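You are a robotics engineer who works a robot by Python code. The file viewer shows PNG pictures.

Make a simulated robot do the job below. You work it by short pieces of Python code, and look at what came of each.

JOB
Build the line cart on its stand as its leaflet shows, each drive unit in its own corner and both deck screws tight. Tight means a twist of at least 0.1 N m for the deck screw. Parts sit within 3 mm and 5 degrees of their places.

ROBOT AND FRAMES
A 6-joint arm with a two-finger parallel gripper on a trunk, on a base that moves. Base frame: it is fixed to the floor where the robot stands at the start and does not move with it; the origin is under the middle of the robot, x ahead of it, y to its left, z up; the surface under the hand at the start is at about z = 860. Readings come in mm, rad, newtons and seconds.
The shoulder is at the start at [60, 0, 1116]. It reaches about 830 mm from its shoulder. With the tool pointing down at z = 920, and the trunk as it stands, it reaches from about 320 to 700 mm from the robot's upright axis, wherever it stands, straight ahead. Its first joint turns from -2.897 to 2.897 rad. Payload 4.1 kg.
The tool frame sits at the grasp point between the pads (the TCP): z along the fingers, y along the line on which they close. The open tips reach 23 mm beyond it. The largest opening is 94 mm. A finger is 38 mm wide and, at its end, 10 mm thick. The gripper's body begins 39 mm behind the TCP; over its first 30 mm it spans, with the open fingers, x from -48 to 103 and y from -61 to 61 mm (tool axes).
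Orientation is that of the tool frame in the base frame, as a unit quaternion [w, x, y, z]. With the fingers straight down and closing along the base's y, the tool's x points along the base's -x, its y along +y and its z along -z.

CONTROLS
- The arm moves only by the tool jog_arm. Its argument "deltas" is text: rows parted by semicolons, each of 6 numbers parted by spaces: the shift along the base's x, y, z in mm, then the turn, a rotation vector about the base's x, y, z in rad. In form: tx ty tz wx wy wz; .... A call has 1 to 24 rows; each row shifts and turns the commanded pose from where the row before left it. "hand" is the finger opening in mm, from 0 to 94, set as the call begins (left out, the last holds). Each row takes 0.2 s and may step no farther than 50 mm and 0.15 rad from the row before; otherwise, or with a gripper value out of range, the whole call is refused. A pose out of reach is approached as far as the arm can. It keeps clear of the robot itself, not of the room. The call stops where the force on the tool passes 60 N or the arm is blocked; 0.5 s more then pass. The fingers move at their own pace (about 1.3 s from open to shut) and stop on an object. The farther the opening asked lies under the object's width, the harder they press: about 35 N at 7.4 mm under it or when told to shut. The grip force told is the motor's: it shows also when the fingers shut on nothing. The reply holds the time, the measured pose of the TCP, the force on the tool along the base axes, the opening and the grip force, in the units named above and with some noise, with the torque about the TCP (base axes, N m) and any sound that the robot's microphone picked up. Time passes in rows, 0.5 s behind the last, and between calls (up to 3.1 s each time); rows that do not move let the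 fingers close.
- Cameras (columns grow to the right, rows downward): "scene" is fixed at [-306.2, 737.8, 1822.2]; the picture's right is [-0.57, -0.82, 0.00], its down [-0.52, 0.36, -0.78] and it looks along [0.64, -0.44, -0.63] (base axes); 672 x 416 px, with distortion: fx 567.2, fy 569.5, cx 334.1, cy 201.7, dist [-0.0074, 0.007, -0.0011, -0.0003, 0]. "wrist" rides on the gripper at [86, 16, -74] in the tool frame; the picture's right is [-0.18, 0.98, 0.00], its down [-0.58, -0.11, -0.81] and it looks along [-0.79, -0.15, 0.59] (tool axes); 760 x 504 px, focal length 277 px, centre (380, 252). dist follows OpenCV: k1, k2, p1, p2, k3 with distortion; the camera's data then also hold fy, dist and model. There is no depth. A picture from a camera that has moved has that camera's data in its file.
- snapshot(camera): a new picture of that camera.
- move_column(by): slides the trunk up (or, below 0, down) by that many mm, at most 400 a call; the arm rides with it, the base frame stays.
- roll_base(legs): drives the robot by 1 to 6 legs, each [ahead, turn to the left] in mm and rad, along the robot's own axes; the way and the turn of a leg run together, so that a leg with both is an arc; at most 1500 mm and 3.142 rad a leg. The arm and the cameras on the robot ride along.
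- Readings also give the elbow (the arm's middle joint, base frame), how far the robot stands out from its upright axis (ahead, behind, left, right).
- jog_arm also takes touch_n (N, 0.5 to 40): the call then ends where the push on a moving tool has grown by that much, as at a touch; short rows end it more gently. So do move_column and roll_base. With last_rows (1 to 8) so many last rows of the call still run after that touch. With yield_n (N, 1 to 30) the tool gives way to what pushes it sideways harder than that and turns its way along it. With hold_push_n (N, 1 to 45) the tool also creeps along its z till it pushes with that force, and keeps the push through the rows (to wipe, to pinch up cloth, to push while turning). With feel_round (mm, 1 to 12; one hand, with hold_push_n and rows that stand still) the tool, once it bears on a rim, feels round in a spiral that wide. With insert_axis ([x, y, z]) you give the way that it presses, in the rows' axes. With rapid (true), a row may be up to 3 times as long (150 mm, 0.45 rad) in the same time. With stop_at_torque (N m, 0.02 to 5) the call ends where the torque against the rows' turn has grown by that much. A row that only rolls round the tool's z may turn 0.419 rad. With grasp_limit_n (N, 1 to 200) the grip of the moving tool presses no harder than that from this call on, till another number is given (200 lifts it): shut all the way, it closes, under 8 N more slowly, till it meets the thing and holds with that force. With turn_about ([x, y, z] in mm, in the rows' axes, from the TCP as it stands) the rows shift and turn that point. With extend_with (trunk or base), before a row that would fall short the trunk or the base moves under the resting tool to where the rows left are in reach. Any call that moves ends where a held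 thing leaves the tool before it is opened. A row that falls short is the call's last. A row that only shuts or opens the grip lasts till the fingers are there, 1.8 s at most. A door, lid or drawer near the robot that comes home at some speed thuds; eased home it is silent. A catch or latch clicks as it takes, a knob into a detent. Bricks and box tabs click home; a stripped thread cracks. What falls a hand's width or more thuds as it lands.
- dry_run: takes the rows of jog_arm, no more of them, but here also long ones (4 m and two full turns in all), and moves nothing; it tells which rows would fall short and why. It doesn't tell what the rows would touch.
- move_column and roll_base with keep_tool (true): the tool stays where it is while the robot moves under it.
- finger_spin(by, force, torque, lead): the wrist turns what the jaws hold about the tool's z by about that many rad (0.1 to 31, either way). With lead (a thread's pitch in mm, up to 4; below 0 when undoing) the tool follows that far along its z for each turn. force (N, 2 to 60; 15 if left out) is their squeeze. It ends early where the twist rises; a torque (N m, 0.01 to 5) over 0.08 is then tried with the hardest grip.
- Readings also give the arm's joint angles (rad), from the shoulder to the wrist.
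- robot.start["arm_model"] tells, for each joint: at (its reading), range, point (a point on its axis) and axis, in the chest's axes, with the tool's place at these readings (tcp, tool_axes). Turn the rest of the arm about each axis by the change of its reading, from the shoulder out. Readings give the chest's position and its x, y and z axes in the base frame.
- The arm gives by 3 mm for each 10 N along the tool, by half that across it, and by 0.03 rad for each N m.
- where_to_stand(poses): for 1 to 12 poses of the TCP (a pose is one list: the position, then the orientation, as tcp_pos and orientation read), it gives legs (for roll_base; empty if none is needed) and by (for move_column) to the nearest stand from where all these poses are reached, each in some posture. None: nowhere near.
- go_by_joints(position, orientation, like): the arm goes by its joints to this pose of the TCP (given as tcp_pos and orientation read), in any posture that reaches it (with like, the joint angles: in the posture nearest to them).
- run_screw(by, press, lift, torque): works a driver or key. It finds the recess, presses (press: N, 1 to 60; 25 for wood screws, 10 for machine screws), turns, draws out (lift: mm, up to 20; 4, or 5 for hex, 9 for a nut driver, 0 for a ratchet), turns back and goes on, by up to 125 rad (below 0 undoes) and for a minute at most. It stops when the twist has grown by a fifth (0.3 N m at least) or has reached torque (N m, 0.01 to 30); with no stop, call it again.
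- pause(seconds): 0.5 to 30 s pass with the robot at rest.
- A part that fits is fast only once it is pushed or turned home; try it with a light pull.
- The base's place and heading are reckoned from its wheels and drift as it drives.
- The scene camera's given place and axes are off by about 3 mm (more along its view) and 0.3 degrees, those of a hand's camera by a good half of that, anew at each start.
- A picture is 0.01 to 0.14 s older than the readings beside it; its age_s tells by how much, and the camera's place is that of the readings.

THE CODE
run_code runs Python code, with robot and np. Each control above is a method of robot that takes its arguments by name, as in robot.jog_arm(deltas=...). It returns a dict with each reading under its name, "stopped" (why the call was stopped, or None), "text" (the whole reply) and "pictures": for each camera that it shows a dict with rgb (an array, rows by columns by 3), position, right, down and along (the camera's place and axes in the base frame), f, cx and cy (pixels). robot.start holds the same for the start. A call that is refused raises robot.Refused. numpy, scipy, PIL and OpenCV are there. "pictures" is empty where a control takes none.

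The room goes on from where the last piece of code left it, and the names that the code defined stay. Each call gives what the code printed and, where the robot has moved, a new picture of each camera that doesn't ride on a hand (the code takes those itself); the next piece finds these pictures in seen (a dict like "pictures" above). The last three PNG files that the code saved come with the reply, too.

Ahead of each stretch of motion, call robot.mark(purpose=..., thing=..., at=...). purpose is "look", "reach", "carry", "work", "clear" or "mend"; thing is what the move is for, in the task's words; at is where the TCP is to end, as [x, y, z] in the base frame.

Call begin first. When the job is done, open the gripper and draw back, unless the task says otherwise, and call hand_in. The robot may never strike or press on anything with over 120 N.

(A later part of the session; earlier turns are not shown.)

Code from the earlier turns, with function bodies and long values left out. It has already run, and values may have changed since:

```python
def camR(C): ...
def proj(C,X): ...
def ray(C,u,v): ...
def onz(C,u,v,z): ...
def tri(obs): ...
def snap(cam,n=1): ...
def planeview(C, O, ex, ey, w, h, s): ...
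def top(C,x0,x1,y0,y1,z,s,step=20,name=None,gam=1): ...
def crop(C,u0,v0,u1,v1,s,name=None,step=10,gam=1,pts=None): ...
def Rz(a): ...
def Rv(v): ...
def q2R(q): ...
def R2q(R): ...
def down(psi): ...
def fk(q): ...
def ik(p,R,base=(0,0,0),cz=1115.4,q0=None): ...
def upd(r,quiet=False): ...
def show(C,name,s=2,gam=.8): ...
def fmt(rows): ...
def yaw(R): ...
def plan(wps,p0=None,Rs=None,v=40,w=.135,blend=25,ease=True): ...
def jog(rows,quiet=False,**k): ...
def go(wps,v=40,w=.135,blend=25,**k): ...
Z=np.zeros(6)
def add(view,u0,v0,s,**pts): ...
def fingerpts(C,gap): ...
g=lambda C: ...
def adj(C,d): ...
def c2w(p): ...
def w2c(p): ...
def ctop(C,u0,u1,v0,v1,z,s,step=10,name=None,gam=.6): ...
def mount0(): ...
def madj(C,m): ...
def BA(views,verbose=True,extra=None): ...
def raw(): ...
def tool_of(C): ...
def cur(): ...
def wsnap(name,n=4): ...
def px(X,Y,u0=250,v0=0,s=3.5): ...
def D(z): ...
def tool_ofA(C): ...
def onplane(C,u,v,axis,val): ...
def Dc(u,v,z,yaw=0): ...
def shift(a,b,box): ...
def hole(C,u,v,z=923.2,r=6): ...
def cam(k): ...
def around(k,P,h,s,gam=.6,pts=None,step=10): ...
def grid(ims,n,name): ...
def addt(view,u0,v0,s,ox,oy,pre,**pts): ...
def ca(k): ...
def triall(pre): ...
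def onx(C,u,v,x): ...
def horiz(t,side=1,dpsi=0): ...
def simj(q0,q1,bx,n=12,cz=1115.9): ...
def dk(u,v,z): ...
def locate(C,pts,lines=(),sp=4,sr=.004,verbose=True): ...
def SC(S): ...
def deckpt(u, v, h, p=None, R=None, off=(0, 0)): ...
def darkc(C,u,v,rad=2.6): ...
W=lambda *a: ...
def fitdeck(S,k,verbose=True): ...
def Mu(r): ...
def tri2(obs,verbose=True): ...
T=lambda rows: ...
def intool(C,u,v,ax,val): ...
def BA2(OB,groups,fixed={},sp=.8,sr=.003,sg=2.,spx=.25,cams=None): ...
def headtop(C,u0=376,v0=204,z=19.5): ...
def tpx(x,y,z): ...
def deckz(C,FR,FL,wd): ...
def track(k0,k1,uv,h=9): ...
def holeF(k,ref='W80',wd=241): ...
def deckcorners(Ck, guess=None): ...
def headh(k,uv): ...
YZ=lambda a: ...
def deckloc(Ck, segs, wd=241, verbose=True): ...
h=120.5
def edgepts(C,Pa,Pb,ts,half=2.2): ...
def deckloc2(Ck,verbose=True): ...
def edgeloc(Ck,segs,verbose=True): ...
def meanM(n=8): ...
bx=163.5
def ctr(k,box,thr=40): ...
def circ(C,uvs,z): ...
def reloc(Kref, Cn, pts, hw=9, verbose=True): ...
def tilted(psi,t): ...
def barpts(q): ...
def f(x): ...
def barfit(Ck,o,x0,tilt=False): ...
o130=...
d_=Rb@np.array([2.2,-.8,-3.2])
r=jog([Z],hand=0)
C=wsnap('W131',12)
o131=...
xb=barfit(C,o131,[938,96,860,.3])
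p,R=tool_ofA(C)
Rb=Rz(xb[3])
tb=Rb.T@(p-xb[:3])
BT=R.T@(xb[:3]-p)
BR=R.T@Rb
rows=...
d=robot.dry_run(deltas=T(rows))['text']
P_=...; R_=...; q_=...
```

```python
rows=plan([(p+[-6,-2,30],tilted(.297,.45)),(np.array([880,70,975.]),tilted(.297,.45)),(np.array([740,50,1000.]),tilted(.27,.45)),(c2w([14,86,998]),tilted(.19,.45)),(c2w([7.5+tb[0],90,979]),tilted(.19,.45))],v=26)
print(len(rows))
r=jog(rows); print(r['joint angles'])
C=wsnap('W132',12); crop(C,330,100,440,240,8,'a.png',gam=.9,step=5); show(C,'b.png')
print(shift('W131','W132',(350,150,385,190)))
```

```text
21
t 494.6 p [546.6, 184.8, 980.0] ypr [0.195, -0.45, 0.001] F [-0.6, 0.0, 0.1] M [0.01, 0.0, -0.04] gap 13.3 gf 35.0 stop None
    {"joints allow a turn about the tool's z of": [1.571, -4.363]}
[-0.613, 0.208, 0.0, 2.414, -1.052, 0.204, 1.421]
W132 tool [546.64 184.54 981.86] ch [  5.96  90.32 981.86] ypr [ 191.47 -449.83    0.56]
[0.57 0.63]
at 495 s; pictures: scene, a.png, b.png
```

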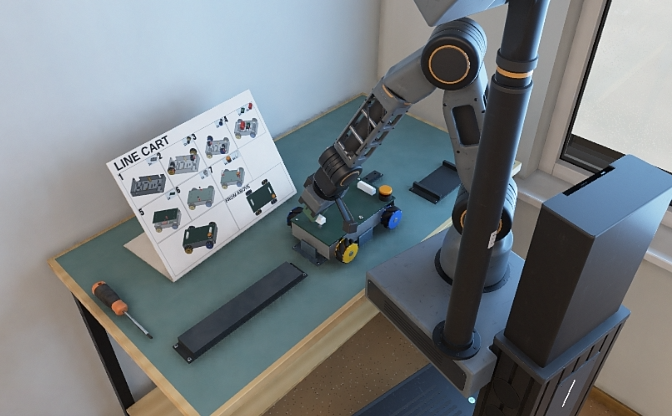

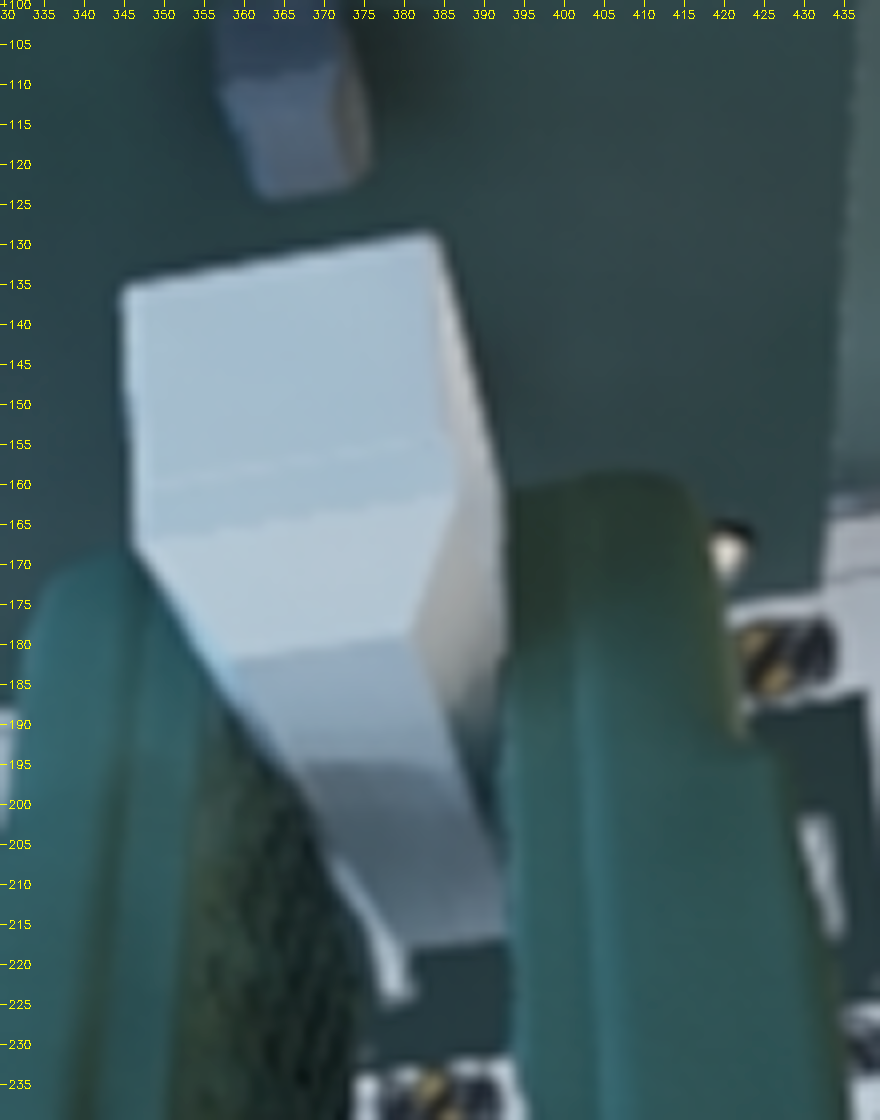

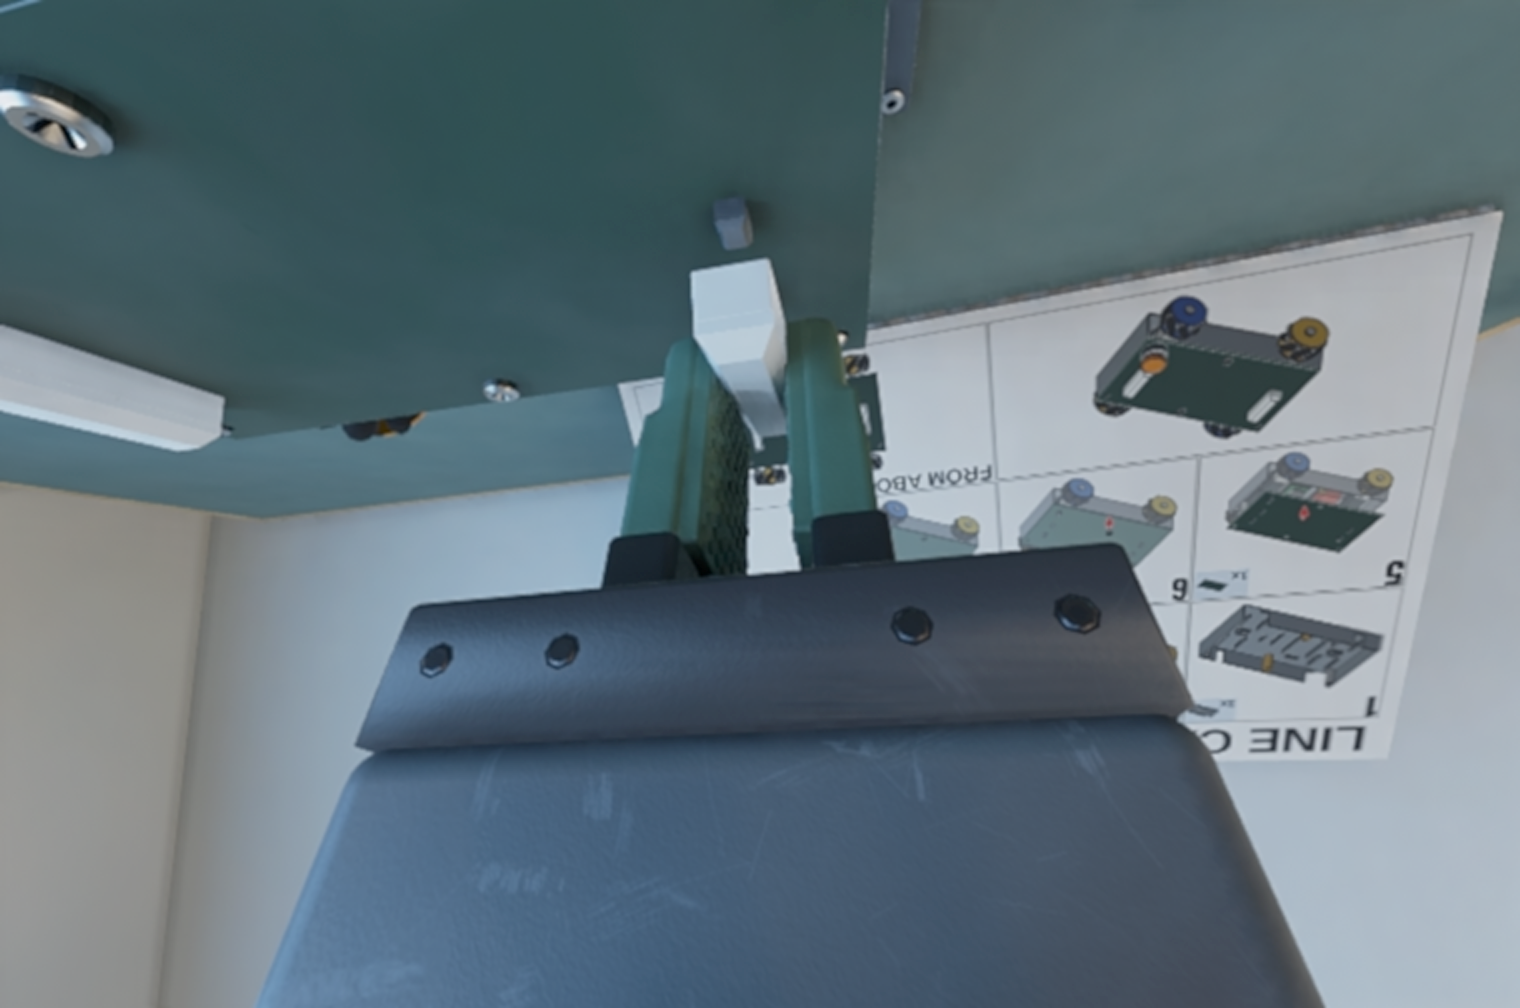

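```python
grid([crop(C,0,30,60,85,12,gam=.7,step=5),crop(C,221,168,281,223,12,gam=.7,step=5)],2,'a.png')
segsL=[((-40,h,928.3),(40,h,928.3),14),((65,-110,928.3),(65,-80,928.3),5),((65,-30,928.3),(65,-12,928.3),5),((65,14,928.3),(65,35,928.3),5)]
def locL(Ck,pts):
    L=[]
    K_=locate(Ck,pts,sp=2,sr=.005,verbose=False)
    for a,b,n in segsL:
        Pa,Pb=W(*a),W(*b)
        for e in edgepts(K_,Pa,Pb,np.linspace(0,1,n//2+1),half=2.5): L.append((Pa,Pb,tuple(e)))
    return locate(Ck,pts,lines=L,sp=2,sr=.005)
K=locL(C,[(W(-53.3,-.5,932.4),(27,66.5)),(W(53,-.3,932.4),(251,196.8)),(W(65,h,928.3),(432.2,173.8)),(W(-7.5,91,935.5),(366.8,118.4))])
p,R=tool_ofA(K); from scipy.spatial.transform import Rotation as Ro
print(w2c(p+R@BT),Ro.from_matrix(Rz(-.192)@R@BR).as_rotvec()*1000)
```

```text
shift [-0.16  1.16 -1.95] [1.73 1.23 5.74] res [ 0.17 -0.24 -0.48  0.96  0.7  -0.93 -1.36  1.08  0.12 -2.11  0.59  0.06
  0.03  0.06  0.16  0.04 -0.34 -0.33  0.92 -0.04  0.11 -0.06  0.25  0.33
 -0.05]
[  6.52  92.18 949.  ] [3.02 1.08 6.46]
at 495 s; pictures: a.png
```

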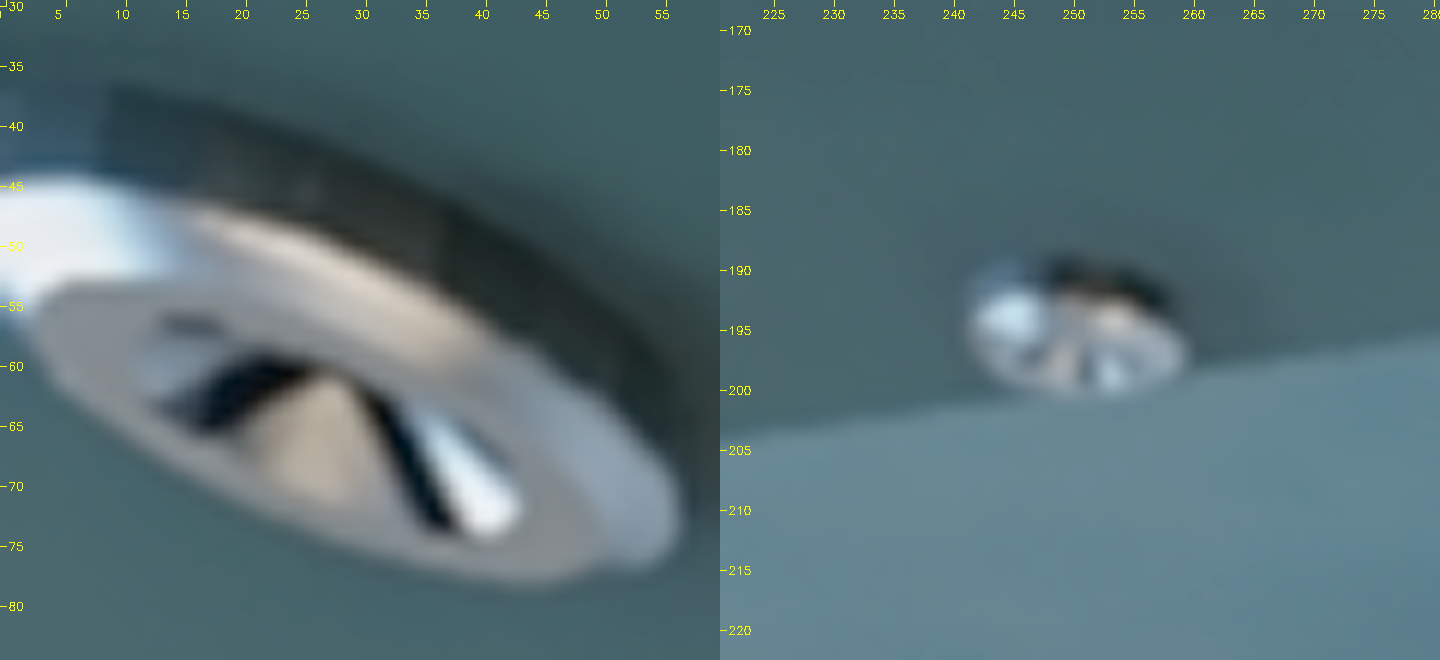

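```python
K132=K; print(w2c(onz(K,366.8,118.4,935.5)))
r=jog([Dc(.3,-.3,-5.5,-.003),Dc(.2,-.2,-3,-.001),D(-1.5)])
C=wsnap('W133',12); crop(C,330,100,440,200,10,'a.png',gam=.8,step=5)
ptsL=[(251,196.8,932),(446,50,864),(60,190,945),(27,64,932)]
K=reloc(K132,C,ptsL[:2]+[(432.2,173.8,928.3)],hw=7)
p,R=tool_ofA(K); print(w2c(p+R@BT),Ro.from_matrix(Rz(-.192)@R@BR).as_rotvec()*1000)
K=edgeloc(K,segsL);p,R=tool_ofA(K); print(w2c(p+R@BT),Ro.from_matrix(Rz(-.192)@R@BR).as_rotvec()*1000)
show(C,'b.png')
```

```text
[ -7.99  91.67 935.5 ]
t 495.4 p [547.3, 184.8, 968.5] ypr [0.188, -0.452, -0.002] F [-0.2, 0.5, -0.2] M [0.01, -0.01, 0.0] gap 13.3 gf 35.2 stop None
    {"joints allow a turn about the tool's z of": [1.396, -4.538]}
W133 tool [548.19 184.86 968.89] ch [  7.54  90.34 968.89] ypr [ 187.12 -450.87   -0.64]
shift [-0.56  0.6   0.22] [2.76 2.3  3.02] res [ 0.28 -0.08  0.07 -0.56 -0.38  2.46]
[  7.65  91.37 938.05] [ 2.98  1.13 -1.13]
d [-0.3   0.3  -0.52 -3.55 -0.31  1.86] medres 0.08428451353664763 tool [  6.66  91.78 968.51]
[  7.42  91.71 937.55] [-0.56  1.5   0.73]
at 495 s; pictures: scene, a.png, b.png
```

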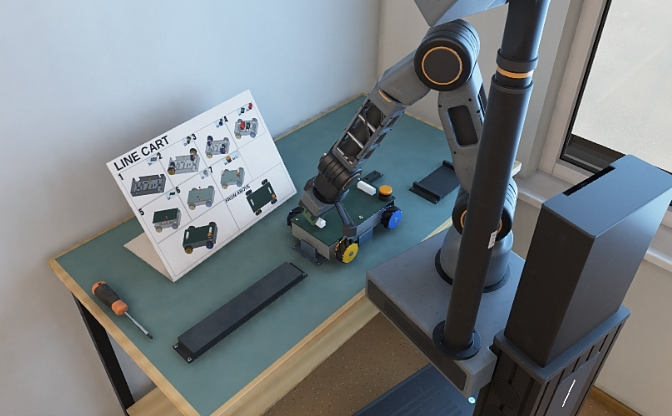

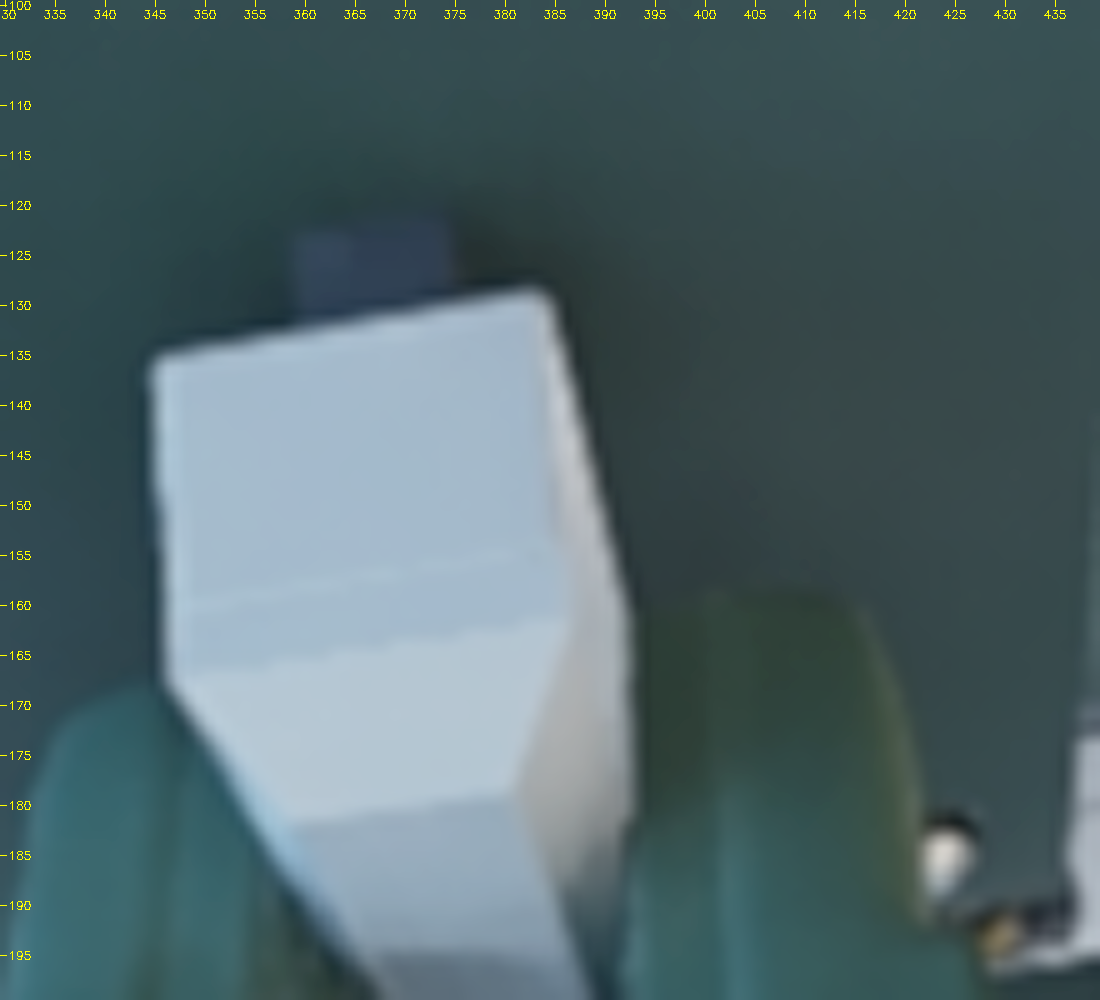

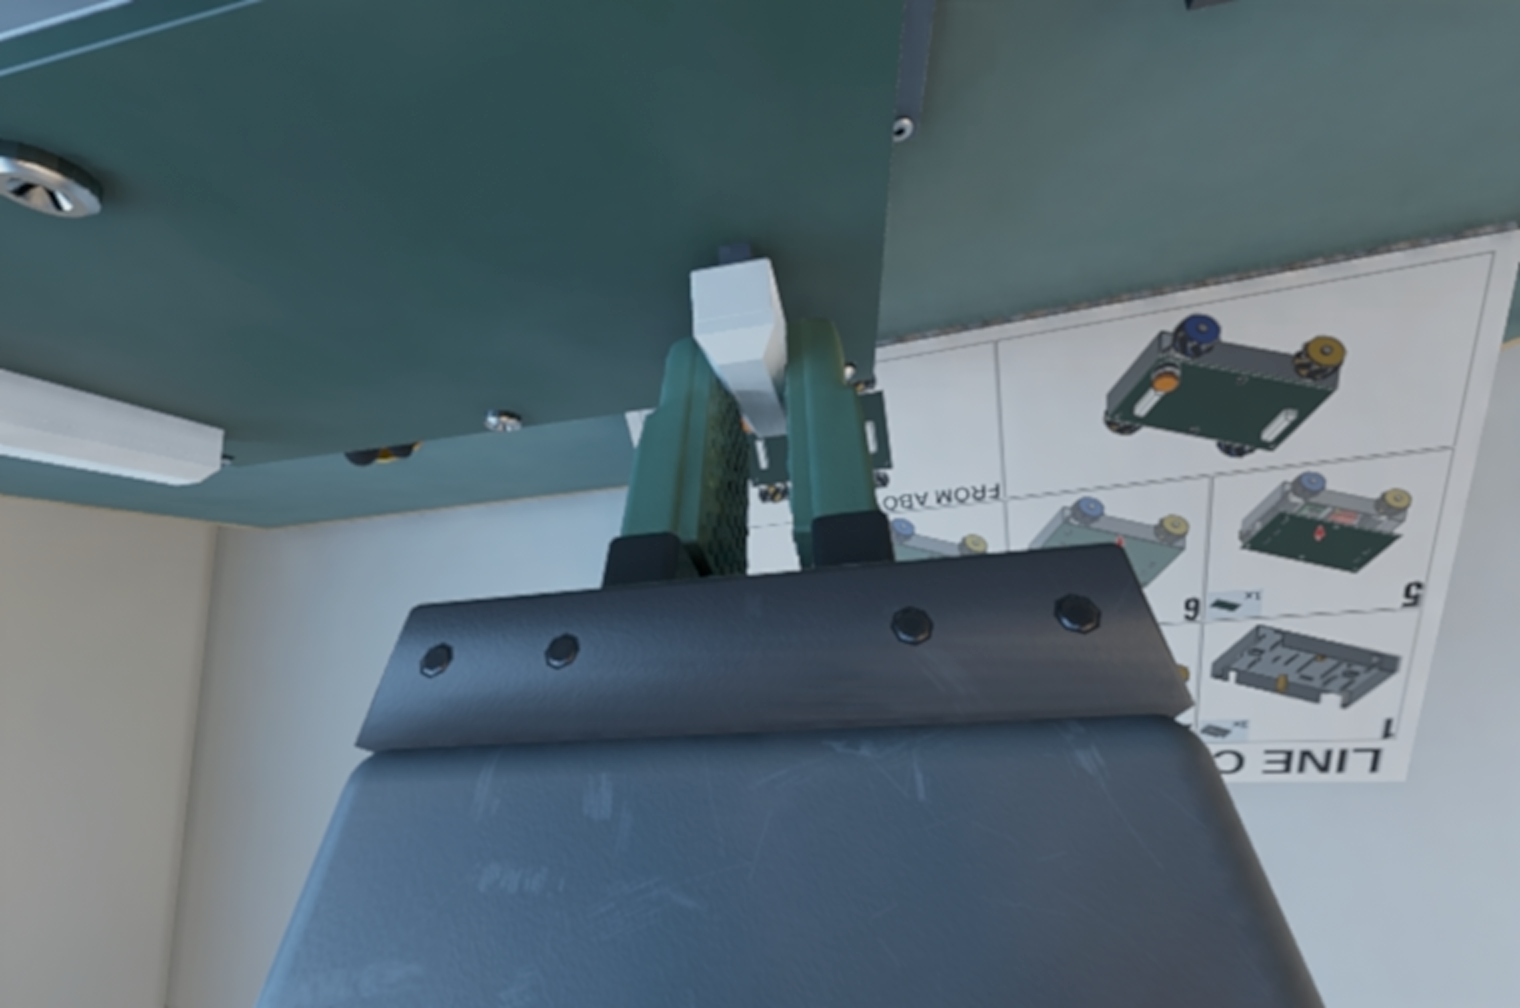

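```python
robot.mark(purpose='work',thing='light bar',at=[float(x) for x in c2w([6.7,91.3,959.5])])
def stat(name):
    global C,K
    C=wsnap(name,8); K=edgeloc(C,segsL); p,R=tool_ofA(K); print(w2c(p+R@BT),Ro.from_matrix(Rz(-.192)@R@BR).as_rotvec()*1000,shift('W133',name,(348,150,388,190)))
r=jog([D(-1.3)]*8,touch_n=6); stat('W134')
r=jog([Z]*3,hold_push_n=17,feel_round=3,insert_axis=[0,0,-1]); stat('W135')
crop(C,330,110,440,240,9,'a.png',gam=.9,step=5)
```

```text
t 497.8 p [548.8, 185.1, 960.5] ypr [0.189, -0.452, -0.0] F [0.3, -0.2, 0.8] M [0.0, -0.02, 0.02] gap 13.3 gf 34.8 stop stopped in row 8: the force on the tool changed by as much as was asked; the commanded pose now lies on the row's line, as far along as the tool got
    {"joints allow a turn about the tool's z of": [1.222, -4.712], 'heard': 'snap', 'stopped in row 8': "the force on the tool changed by as much as was asked; the commanded pose now lies on the row's line, as far along as the tool got"}
STOPPED stopped in row 8: the force on the tool changed by as much as was asked; the commanded pose now lies on the row's line, as far along as the tool got
W134 tool [550.01 185.3  960.28] ch [  9.41  90.42 960.28] ypr [ 186.09 -451.77    0.01]
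d [-0.67  0.71 -1.58 -1.57 -0.11  6.81] medres 0.09781422696865949 tool [  8.9   91.93 958.92]
[  9.77  91.85 927.96] [-0.75 -1.89  1.89] [0.12 0.27]
t 505.3 p [547.0, 184.7, 959.8] ypr [0.199, -0.455, -0.009] F [-0.2, -1.9, 3.1] M [-0.02, 0.03, 0.0] gap 13.3 gf 35.0 stop stopped in row 3: it sank and bears again, or is held from two sides; the commanded pose is now the measured one
    {'mean force': [1.44, -1.73, 8.24], "joints allow a turn about the tool's z of": [1.222, -4.712], 'the tool went since the first touch': [-0.2, 0.7, -0.2], 'stopped in row 3': 'it sank and bears again, or is held from two sides; the commanded pose is now the measured one'}
STOPPED stopped in row 3: it sank and bears again, or is held from two sides; the commanded pose is now the measured one
W135 tool [546.85 185.59 960.68] ch [  6.36  91.31 960.68] ypr [ 196.06 -455.7   -11.29]
d [-0.31 -0.28 -1.24 -0.3  -0.07  7.48] medres 0.1127204197939724 tool [  6.04  91.9  959.66]
[  7.04  91.56 928.71] [-9.64 -6.08  7.56] [0.18 0.73]
at 505 s; pictures: scene, a.png
```

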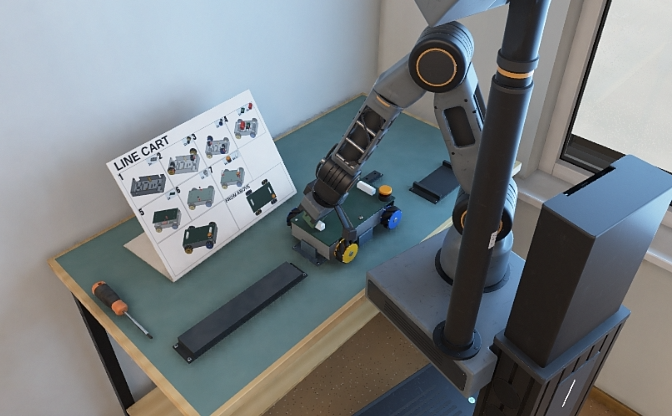

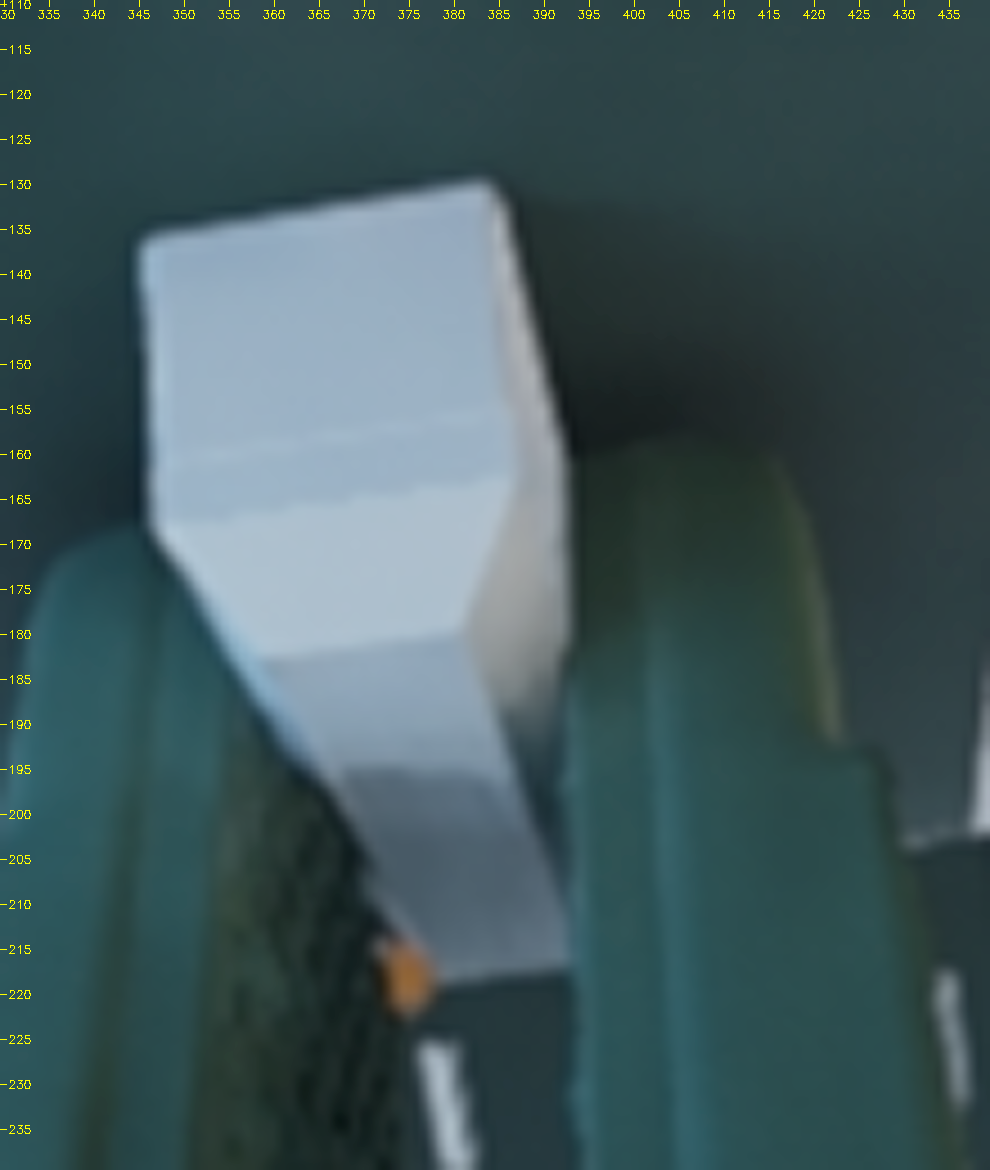

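```python
r=jog([np.array([0,-.3,1.2,0,0,0]),D(1.0),Z,Z,Z]); stat('W136')
```

```text
t 506.3 p [548.4, 185.0, 961.8] ypr [0.199, -0.458, -0.007] F [-0.4, 0.3, -0.4] M [-0.02, 0.03, 0.02] gap 13.3 gf 35.5 stop None
    {'mean force': [-1.01, 0.38, 0.03], "joints allow a turn about the tool's z of": [1.222, -4.712], 'heard': 'pop'}
W136 tool [547.64 186.55 961.44] ch [  7.32  92.1  961.44] ypr [ 200.07 -456.62   -8.39]
d [ 0.02 -0.65 -0.42 -0.87 -0.36  2.11] medres 0.11111337160241998 tool [  7.17  91.66 961.27]
[  8.2   91.38 930.32] [-7.65 -7.15  7.48] [0.19 0.67]
at 506 s; pictures: scene
```

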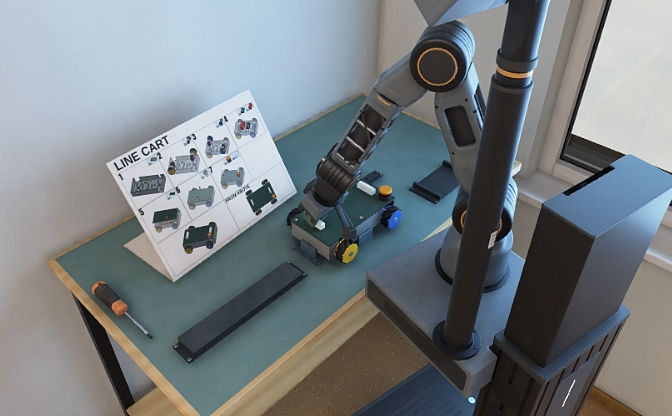

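```python
robot.mark(purpose='work',thing='light bar',at=[float(x) for x in c2w([6.7,91.3,959.5])])
w_=Rz(.192)@np.array([.007,.002,-.006])
r=jog([np.r_[Dc(-.2,0,3.5)[:3],w_*.5],np.r_[Dc(-.2,0,3.5)[:3],w_*.5]]); stat('W137')
crop(C,330,100,440,240,8,'a.png',gam=.8,step=5)
```

```text
t 507.1 p [547.9, 185.7, 968.6] ypr [0.185, -0.45, 0.001] F [-0.7, 0.3, 0.4] M [0.0, 0.01, 0.0] gap 13.3 gf 35.1 stop None
    {"joints allow a turn about the tool's z of": [1.396, -4.538]}
W137 tool [549.24 185.04 969.01] ch [  8.6   90.32 969.01] ypr [ 186.31 -449.34   -0.68]
d [-0.54  0.01 -1.56 -0.56 -0.07  5.33] medres 0.09102497402126188 tool [  8.09  90.99 967.68]
[  8.88  90.93 936.72] [-0.4   0.39  0.31] [0.07 0.6 ]
at 507 s; pictures: scene, a.png
```

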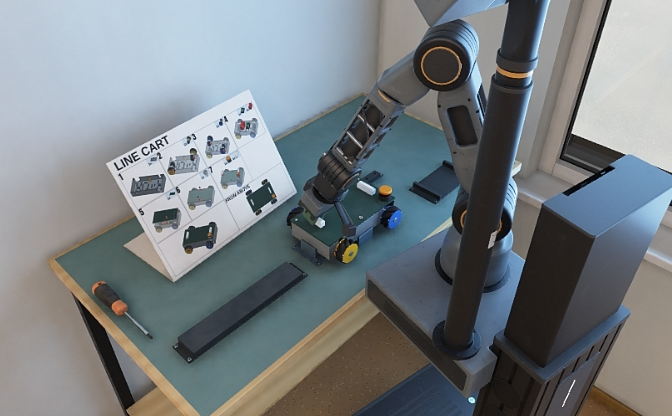

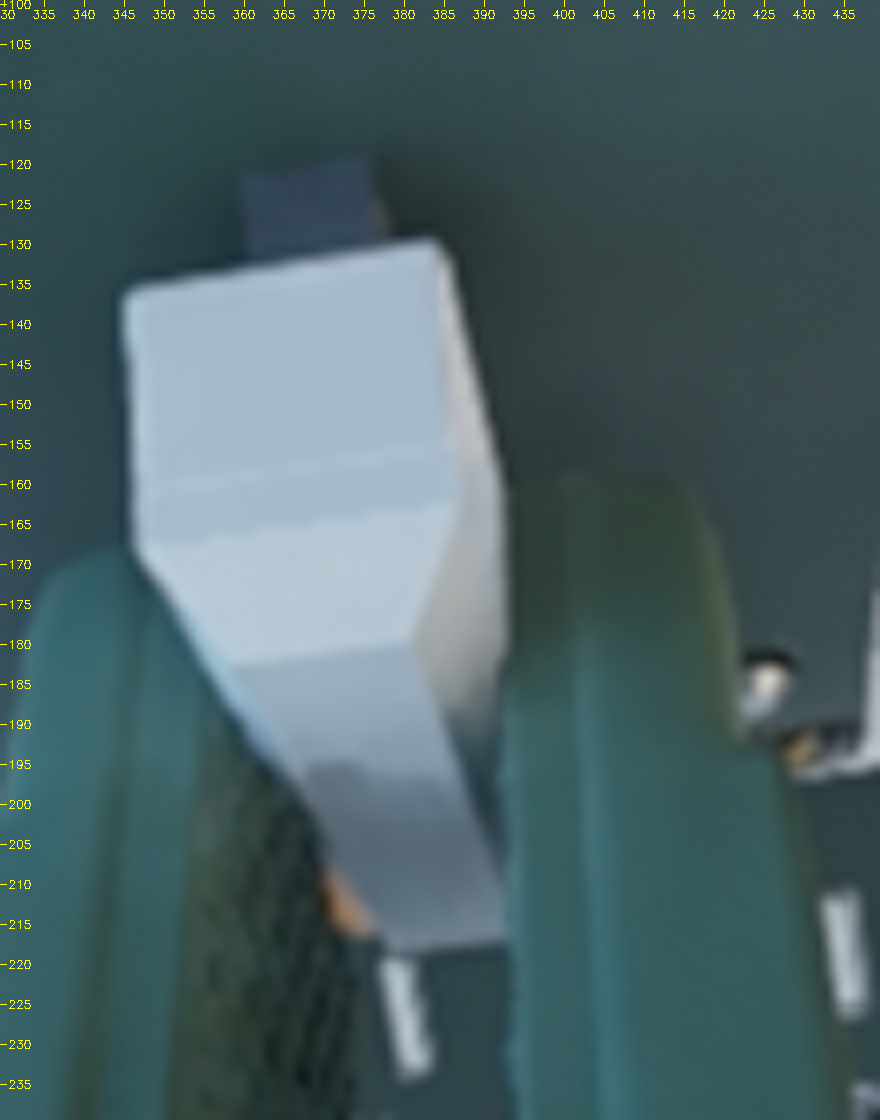

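```python
r=jog([Dc(-.6,.5,-.6)]+[D(-1.3)]*9,touch_n=12); stat('W138')
```

```text
t 509.8 p [547.3, 186.0, 959.0] ypr [0.189, -0.453, -0.007] F [0.1, 0.1, 0.1] M [-0.1, -0.03, 0.01] gap 13.3 gf 34.8 stop stopped in row 10: the force on the tool changed by as much as was asked; the commanded pose now lies on the row's line, as far along as the tool got
    {"joints allow a turn about the tool's z of": [1.222, -4.712], 'heard': 'snap', 'stopped in row 10': "the force on the tool changed by as much as was asked; the commanded pose now lies on the row's line, as far along as the tool got"}
STOPPED stopped in row 10: the force on the tool changed by as much as was asked; the commanded pose now lies on the row's line, as far along as the tool got
W138 tool [548.85 185.73 960.1 ] ch [  8.36  91.06 960.1 ] ypr [ 190.8  -452.8    -7.97]
d [-0.48  0.37 -1.16 -0.7  -0.17  4.01] medres 0.11447528696791665 tool [  7.96  91.92 959.18]
[  8.86  91.65 928.23] [-7.13 -3.15  0.32] [0.13 0.77]
at 510 s; pictures: scene
```

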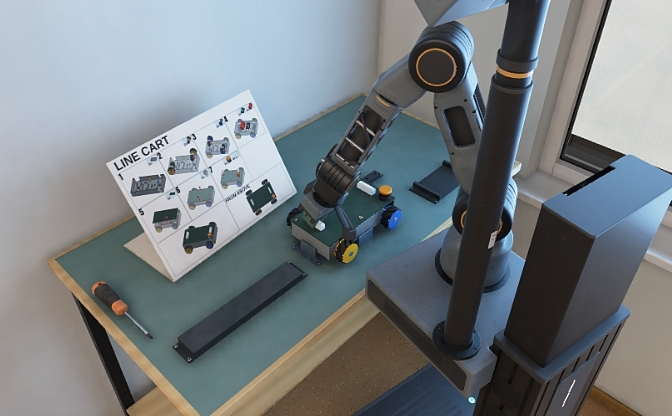

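```python
r=jog([D(.4),D(.4),Z,Z,Z,Z]); stat('W139')
```

```text
t 511.0 p [548.1, 185.6, 960.5] ypr [0.189, -0.453, -0.007] F [1.1, -3.0, 0.8] M [-0.09, -0.04, 0.03] gap 13.3 gf 34.8 stop None
    {'mean force': [0.5, -2.99, 1.24], "joints allow a turn about the tool's z of": [1.222, -4.712], 'heard': 'pop'}
W139 tool [548.34 186.17 961.14] ch [  7.94  91.6  961.14] ypr [ 190.06 -452.22   -8.81]
d [-0.36  0.05 -1.04 -0.25 -0.13  4.52] medres 0.10876815445722299 tool [  7.61  92.19 960.34]
[  8.5   91.91 929.39] [-7.44 -2.6  -0.28] [0.12 0.8 ]
at 511 s; pictures: scene
```

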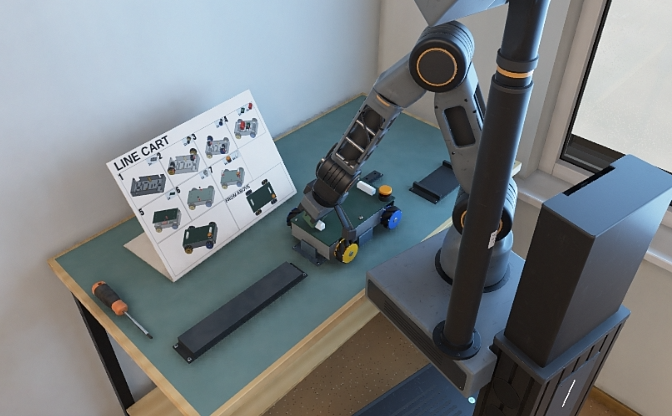

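```python
robot.mark(purpose='mend',thing='light bar',at=[float(x) for x in c2w([7.5,91.3,957.5])])
p,R=cur()
rows=[Z,Z]+plan([(c2w([7.2,91.0,958.3]),down(.188))],w=.06,ease=False)
d=robot.dry_run(deltas=T(rows))['text']; print(d,len(rows))
P_,R_=p.copy(),R.copy(); q_=np.array(r['joint angles'])
for w_ in rows:
    P_=P_+w_[:3]; R_=Rv(np.array(w_[3:],float))@R_; q_=ik(P_,R_,base=(bx,-1.6,0),q0=q_)[0]; print(P_.round(1),q_)
if d.startswith('every'):
    r=jog(rows,hand=28)
    C=wsnap('W140',12); crop(C,320,120,450,260,8,'a.png',gam=1.0,step=5); show(C,'b.png')
```

```text
every row is in reach 10
[548.3 186.2 961.1] [-0.61  0.28  0.    2.4  -1.32  0.19  1.7 ]
[548.3 186.2 961.1] [-0.61  0.28  0.    2.4  -1.32  0.19  1.7 ]
[548.3 186.1 960.8] [-0.6   0.28  0.    2.37 -0.92  0.2   1.29]
[548.2 186.  960.4] [-0.59  0.29  0.    2.34 -0.61  0.24  0.97]
[548.1 185.9 960.1] [-0.58  0.3   0.    2.31 -0.4   0.29  0.76]
[548.  185.8 959.7] [-0.56  0.32  0.    2.28 -0.25  0.35  0.61]
[548.  185.7 959.4] [-0.55  0.33  0.    2.24 -0.16  0.41  0.51]
[547.9 185.6 959. ] [-0.54  0.35  0.    2.21 -0.09  0.48  0.43]
[547.8 185.5 958.7] [-0.53  0.37  0.    2.18 -0.04  0.54  0.38]
[547.7 185.4 958.3] [-0.52  0.39  0.    2.14 -0.    0.61  0.34]
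t 514.1 p [545.2, 185.9, 957.6] ypr [0.19, -0.001, 0.008] F [0.3, 0.0, 1.2] M [-0.02, 0.01, -0.01] gap 28.2 gf 0.0 stop None
    {"joints allow a turn about the tool's z of": [2.618, -3.316]}
W140 tool [545.87 185.73 957.73] ch [  5.43  91.64 957.73] ypr [188.92  -1.72   9.05]
at 514 s; pictures: scene, a.png, b.png
```

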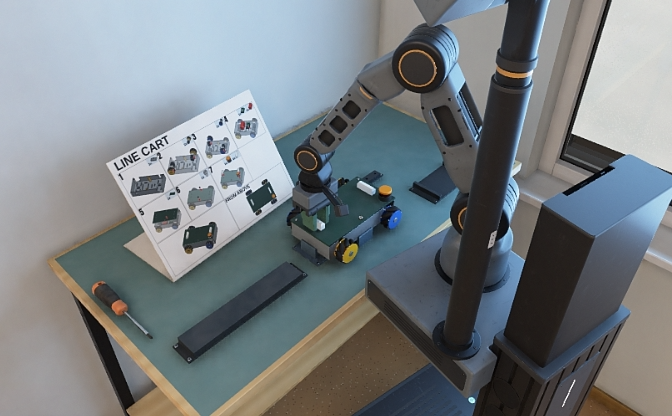

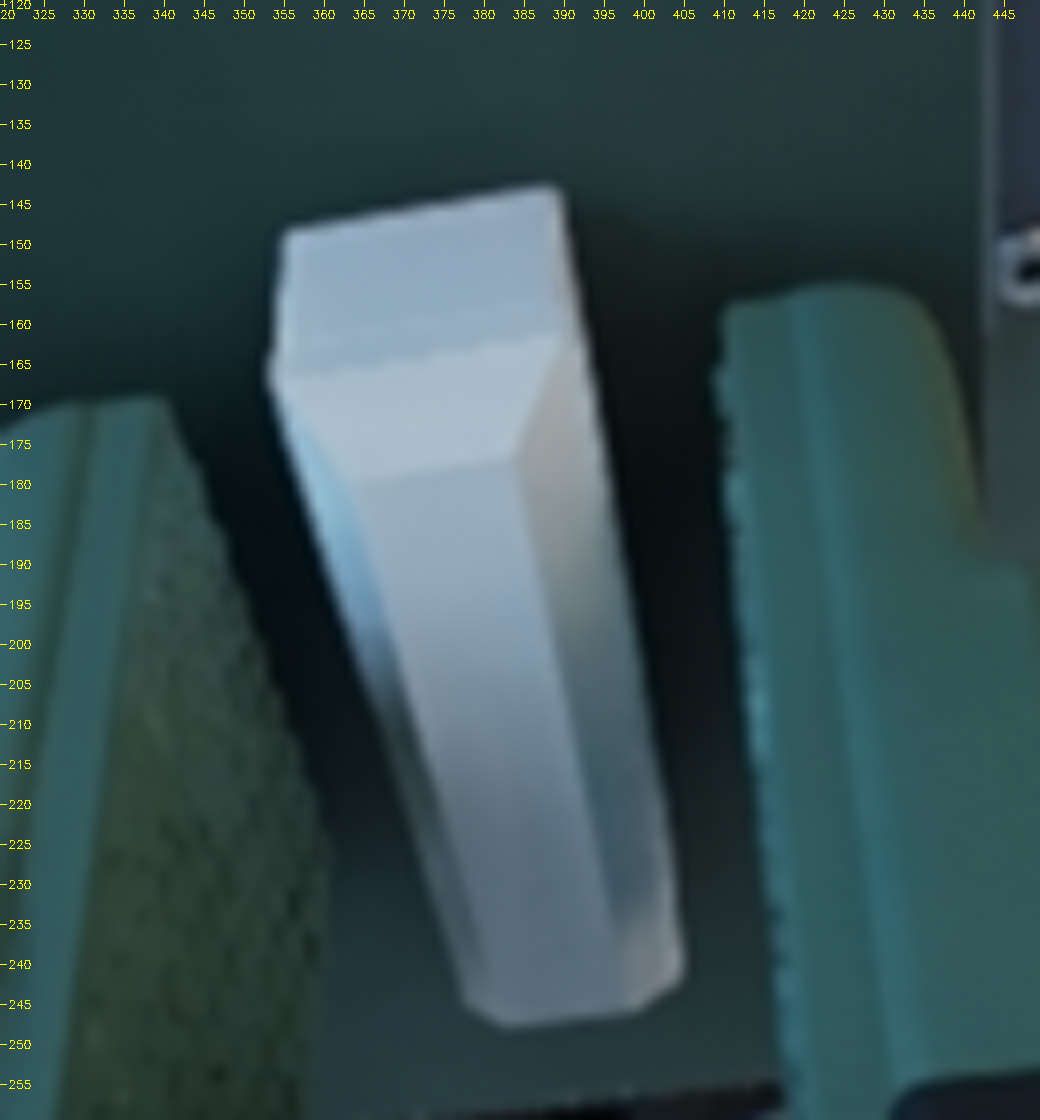

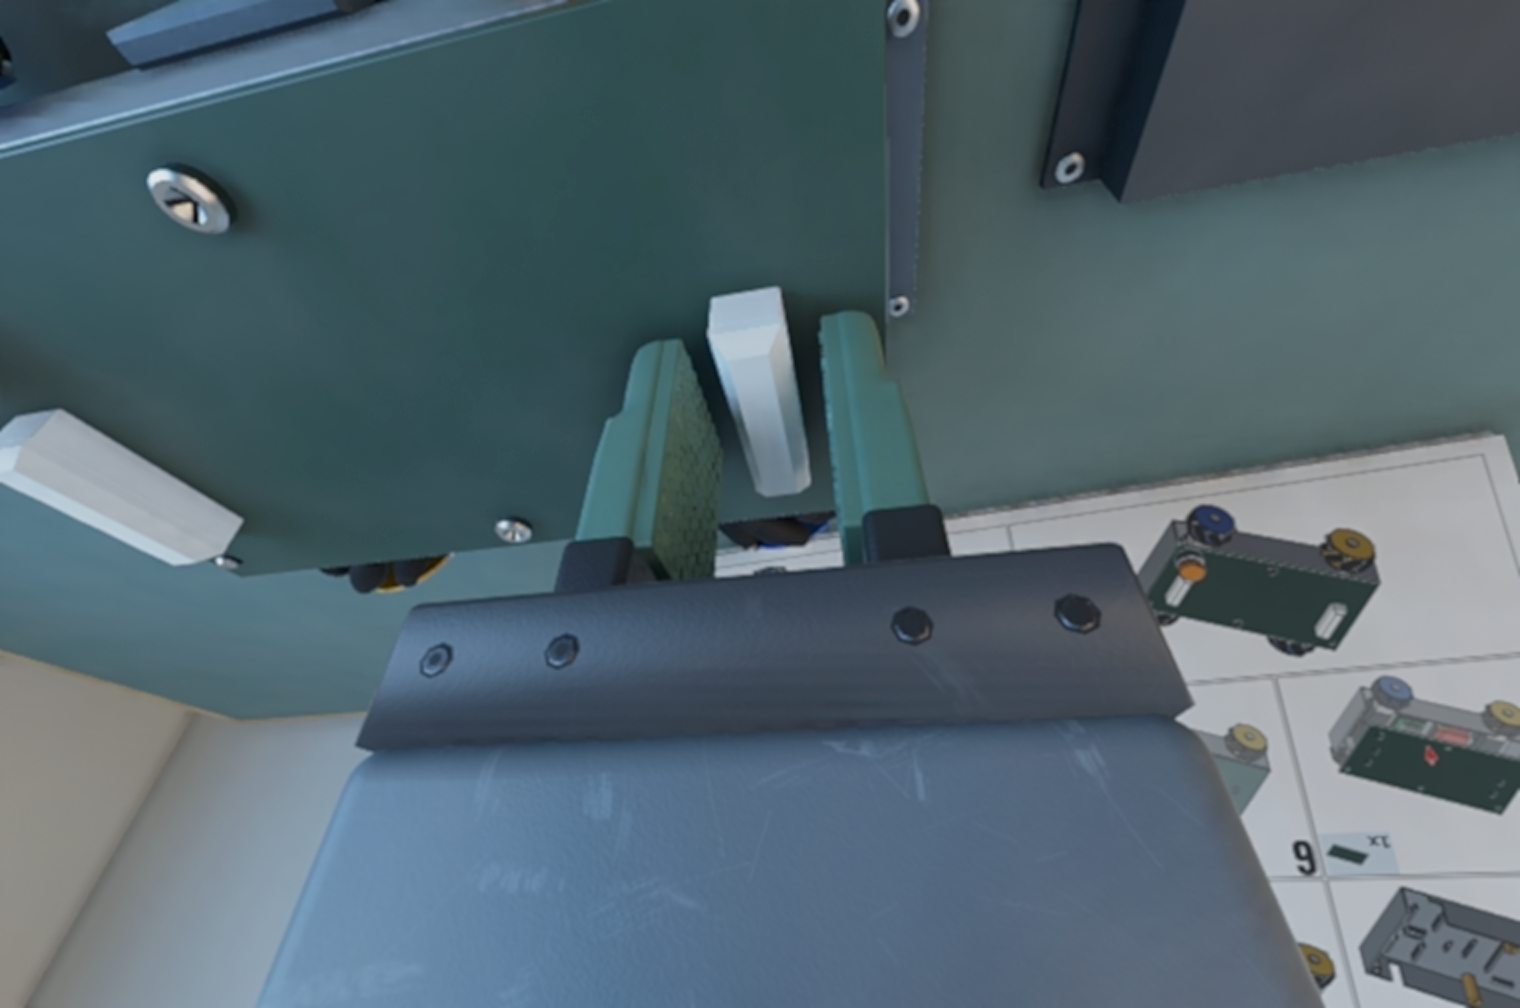

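```python
segsL2=[((-58,h,928.3),(-10,h,928.3),10),((65,-115,928.3),(65,-88,928.3),5),((65,-30,928.3),(65,-14,928.3),4),((65,10,928.3),(65,18,928.3),3),((-65,-20,923.5),(-65,55,923.5),10)]
ptsV=[(95,100,931.5),(256.5,265,931.5),(534.5,84,864),(449,153,864),(113,282,930)]
K140=edgeloc(C,segsL2); p140,R140=tool_ofA(K140)
r=jog([Z],hand=0)
def stat2(name):
    global C,K
    C=wsnap(name,8); K=reloc(K140,C,ptsV[:4],hw=8,verbose=False); p,R=tool_ofA(K)
    print('rel',Rz(-.192)@(p+R@[0,0,29]-p140-R140@[0,0,29]),Ro.from_matrix(Rz(-.192)@R@R140.T@Rz(.192)).as_rotvec()*1000,shift('W140',name,(358,140,388,185)))
stat2('W141')
r=jog([D(3),D(6),D(8),D(3)])
r=jog([D(-5),D(-3.5),D(-1.5)]); stat2('W142')
crop(C,320,120,450,200,9,'a.png',gam=.8,step=5)
```

```text
d [-0.85 -1.46  0.11  4.91  0.27 10.87] medres 0.21276285014981391 tool [  4.58  91.66 958.06]
t 514.9 p [545.5, 186.3, 957.3] ypr [0.19, 0.001, 0.006] F [0.7, 0.3, -0.9] M [0.02, 0.0, 0.02] gap 13.3 gf 34.5 stop None
    {'mean force': [-0.08, 0.19, -0.07], "joints allow a turn about the tool's z of": [2.618, -3.316]}
W141 tool [546.97 184.95 957.19] ch [  6.36  90.66 957.19] ypr [189.91   1.32   7.15]
rel [ 0.1   0.24 -0.26] [-7.92  5.6  -3.53] [0.05 0.01]
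t 516.0 p [547.7, 186.5, 977.4] ypr [0.19, -0.001, 0.006] F [-0.1, 1.1, -0.8] M [0.02, -0.05, -0.01] gap 13.2 gf 35.1 stop None
    {"joints allow a turn about the tool's z of": [2.618, -3.316]}
t 517.0 p [546.0, 186.1, 967.9] ypr [0.188, -0.001, 0.006] F [-0.6, -0.5, -0.2] M [-0.02, 0.0, 0.02] gap 13.2 gf 34.5 stop None
    {"joints allow a turn about the tool's z of": [2.618, -3.316]}
W142 tool [546.16 186.8  967.59] ch [  5.92  92.63 967.59] ypr [189.26   1.61   6.01]
rel [-0.08  1.08 10.49] [-8.85  6.39 -4.37] [ 0.2  -0.25]
at 517 s; pictures: scene, a.png
```

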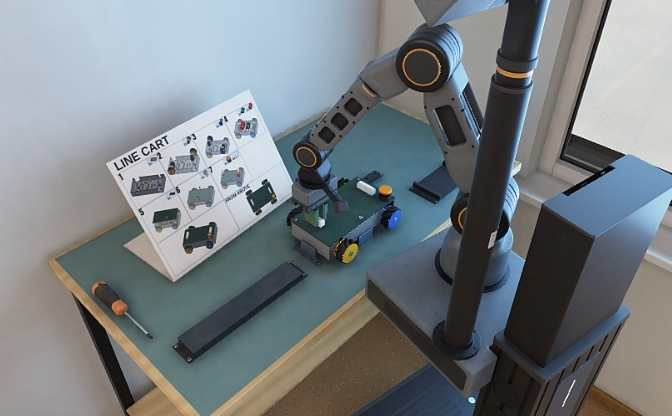

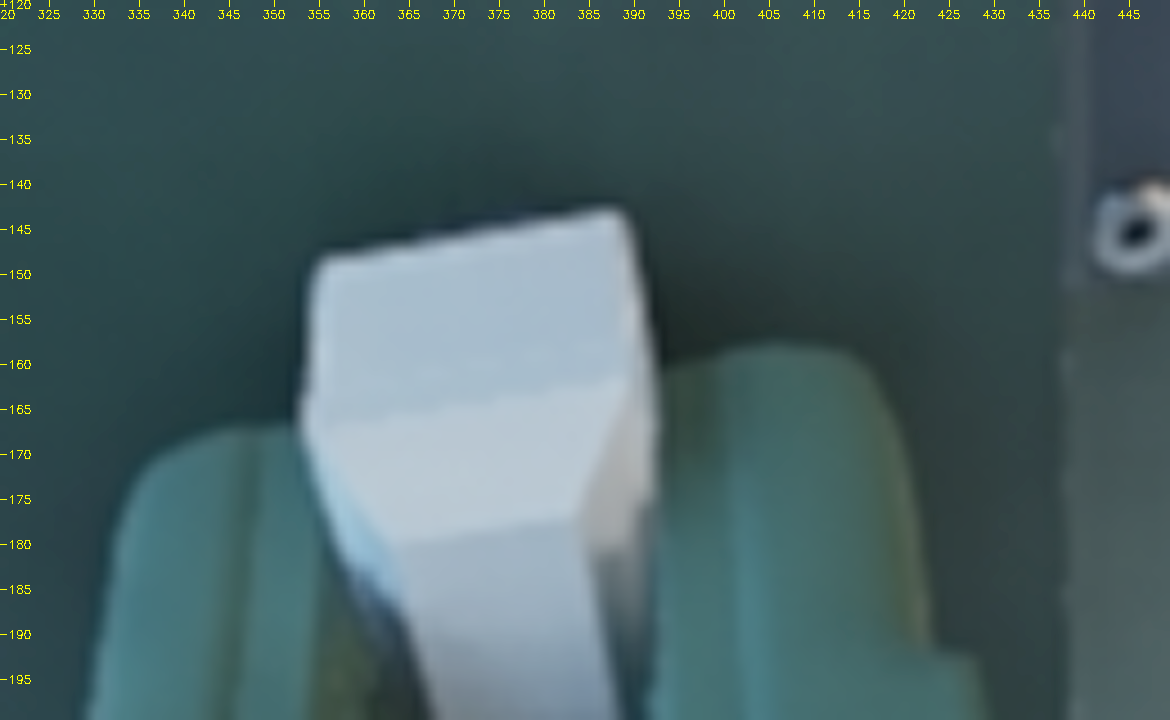

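```python
robot.mark(purpose='work',thing='light bar',at=[float(x) for x in c2w([5.5,91.3,957.5])])
r=jog([Dc(.1,-.5,-1.2),Dc(.1,-.5,-1.2)]+[D(-1.3)]*10,touch_n=8); stat2('W143')
```

```text
t 520.1 p [547.1, 184.7, 957.3] ypr [0.19, 0.003, 0.014] F [-2.1, 1.9, 0.7] M [0.07, 0.05, -0.02] gap 13.2 gf 34.9 stop stopped in row 12: the force on the tool changed by as much as was asked; the commanded pose now lies on the row's line, as far along as the tool got
    {"joints allow a turn about the tool's z of": [2.618, -3.316], 'heard': 'snap', 'stopped in row 12': "the force on the tool changed by as much as was asked; the commanded pose now lies on the row's line, as far along as the tool got"}
STOPPED stopped in row 12: the force on the tool changed by as much as was asked; the commanded pose now lies on the row's line, as far along as the tool got
W143 tool [546.38 185.66 955.78] ch [  5.91  91.47 955.78] ypr [190.44   2.67  13.9 ]
rel [ 0.39  0.07 -1.53] [-0.76  6.47 -4.1 ] [0.09 0.01]
at 520 s; pictures: scene
```

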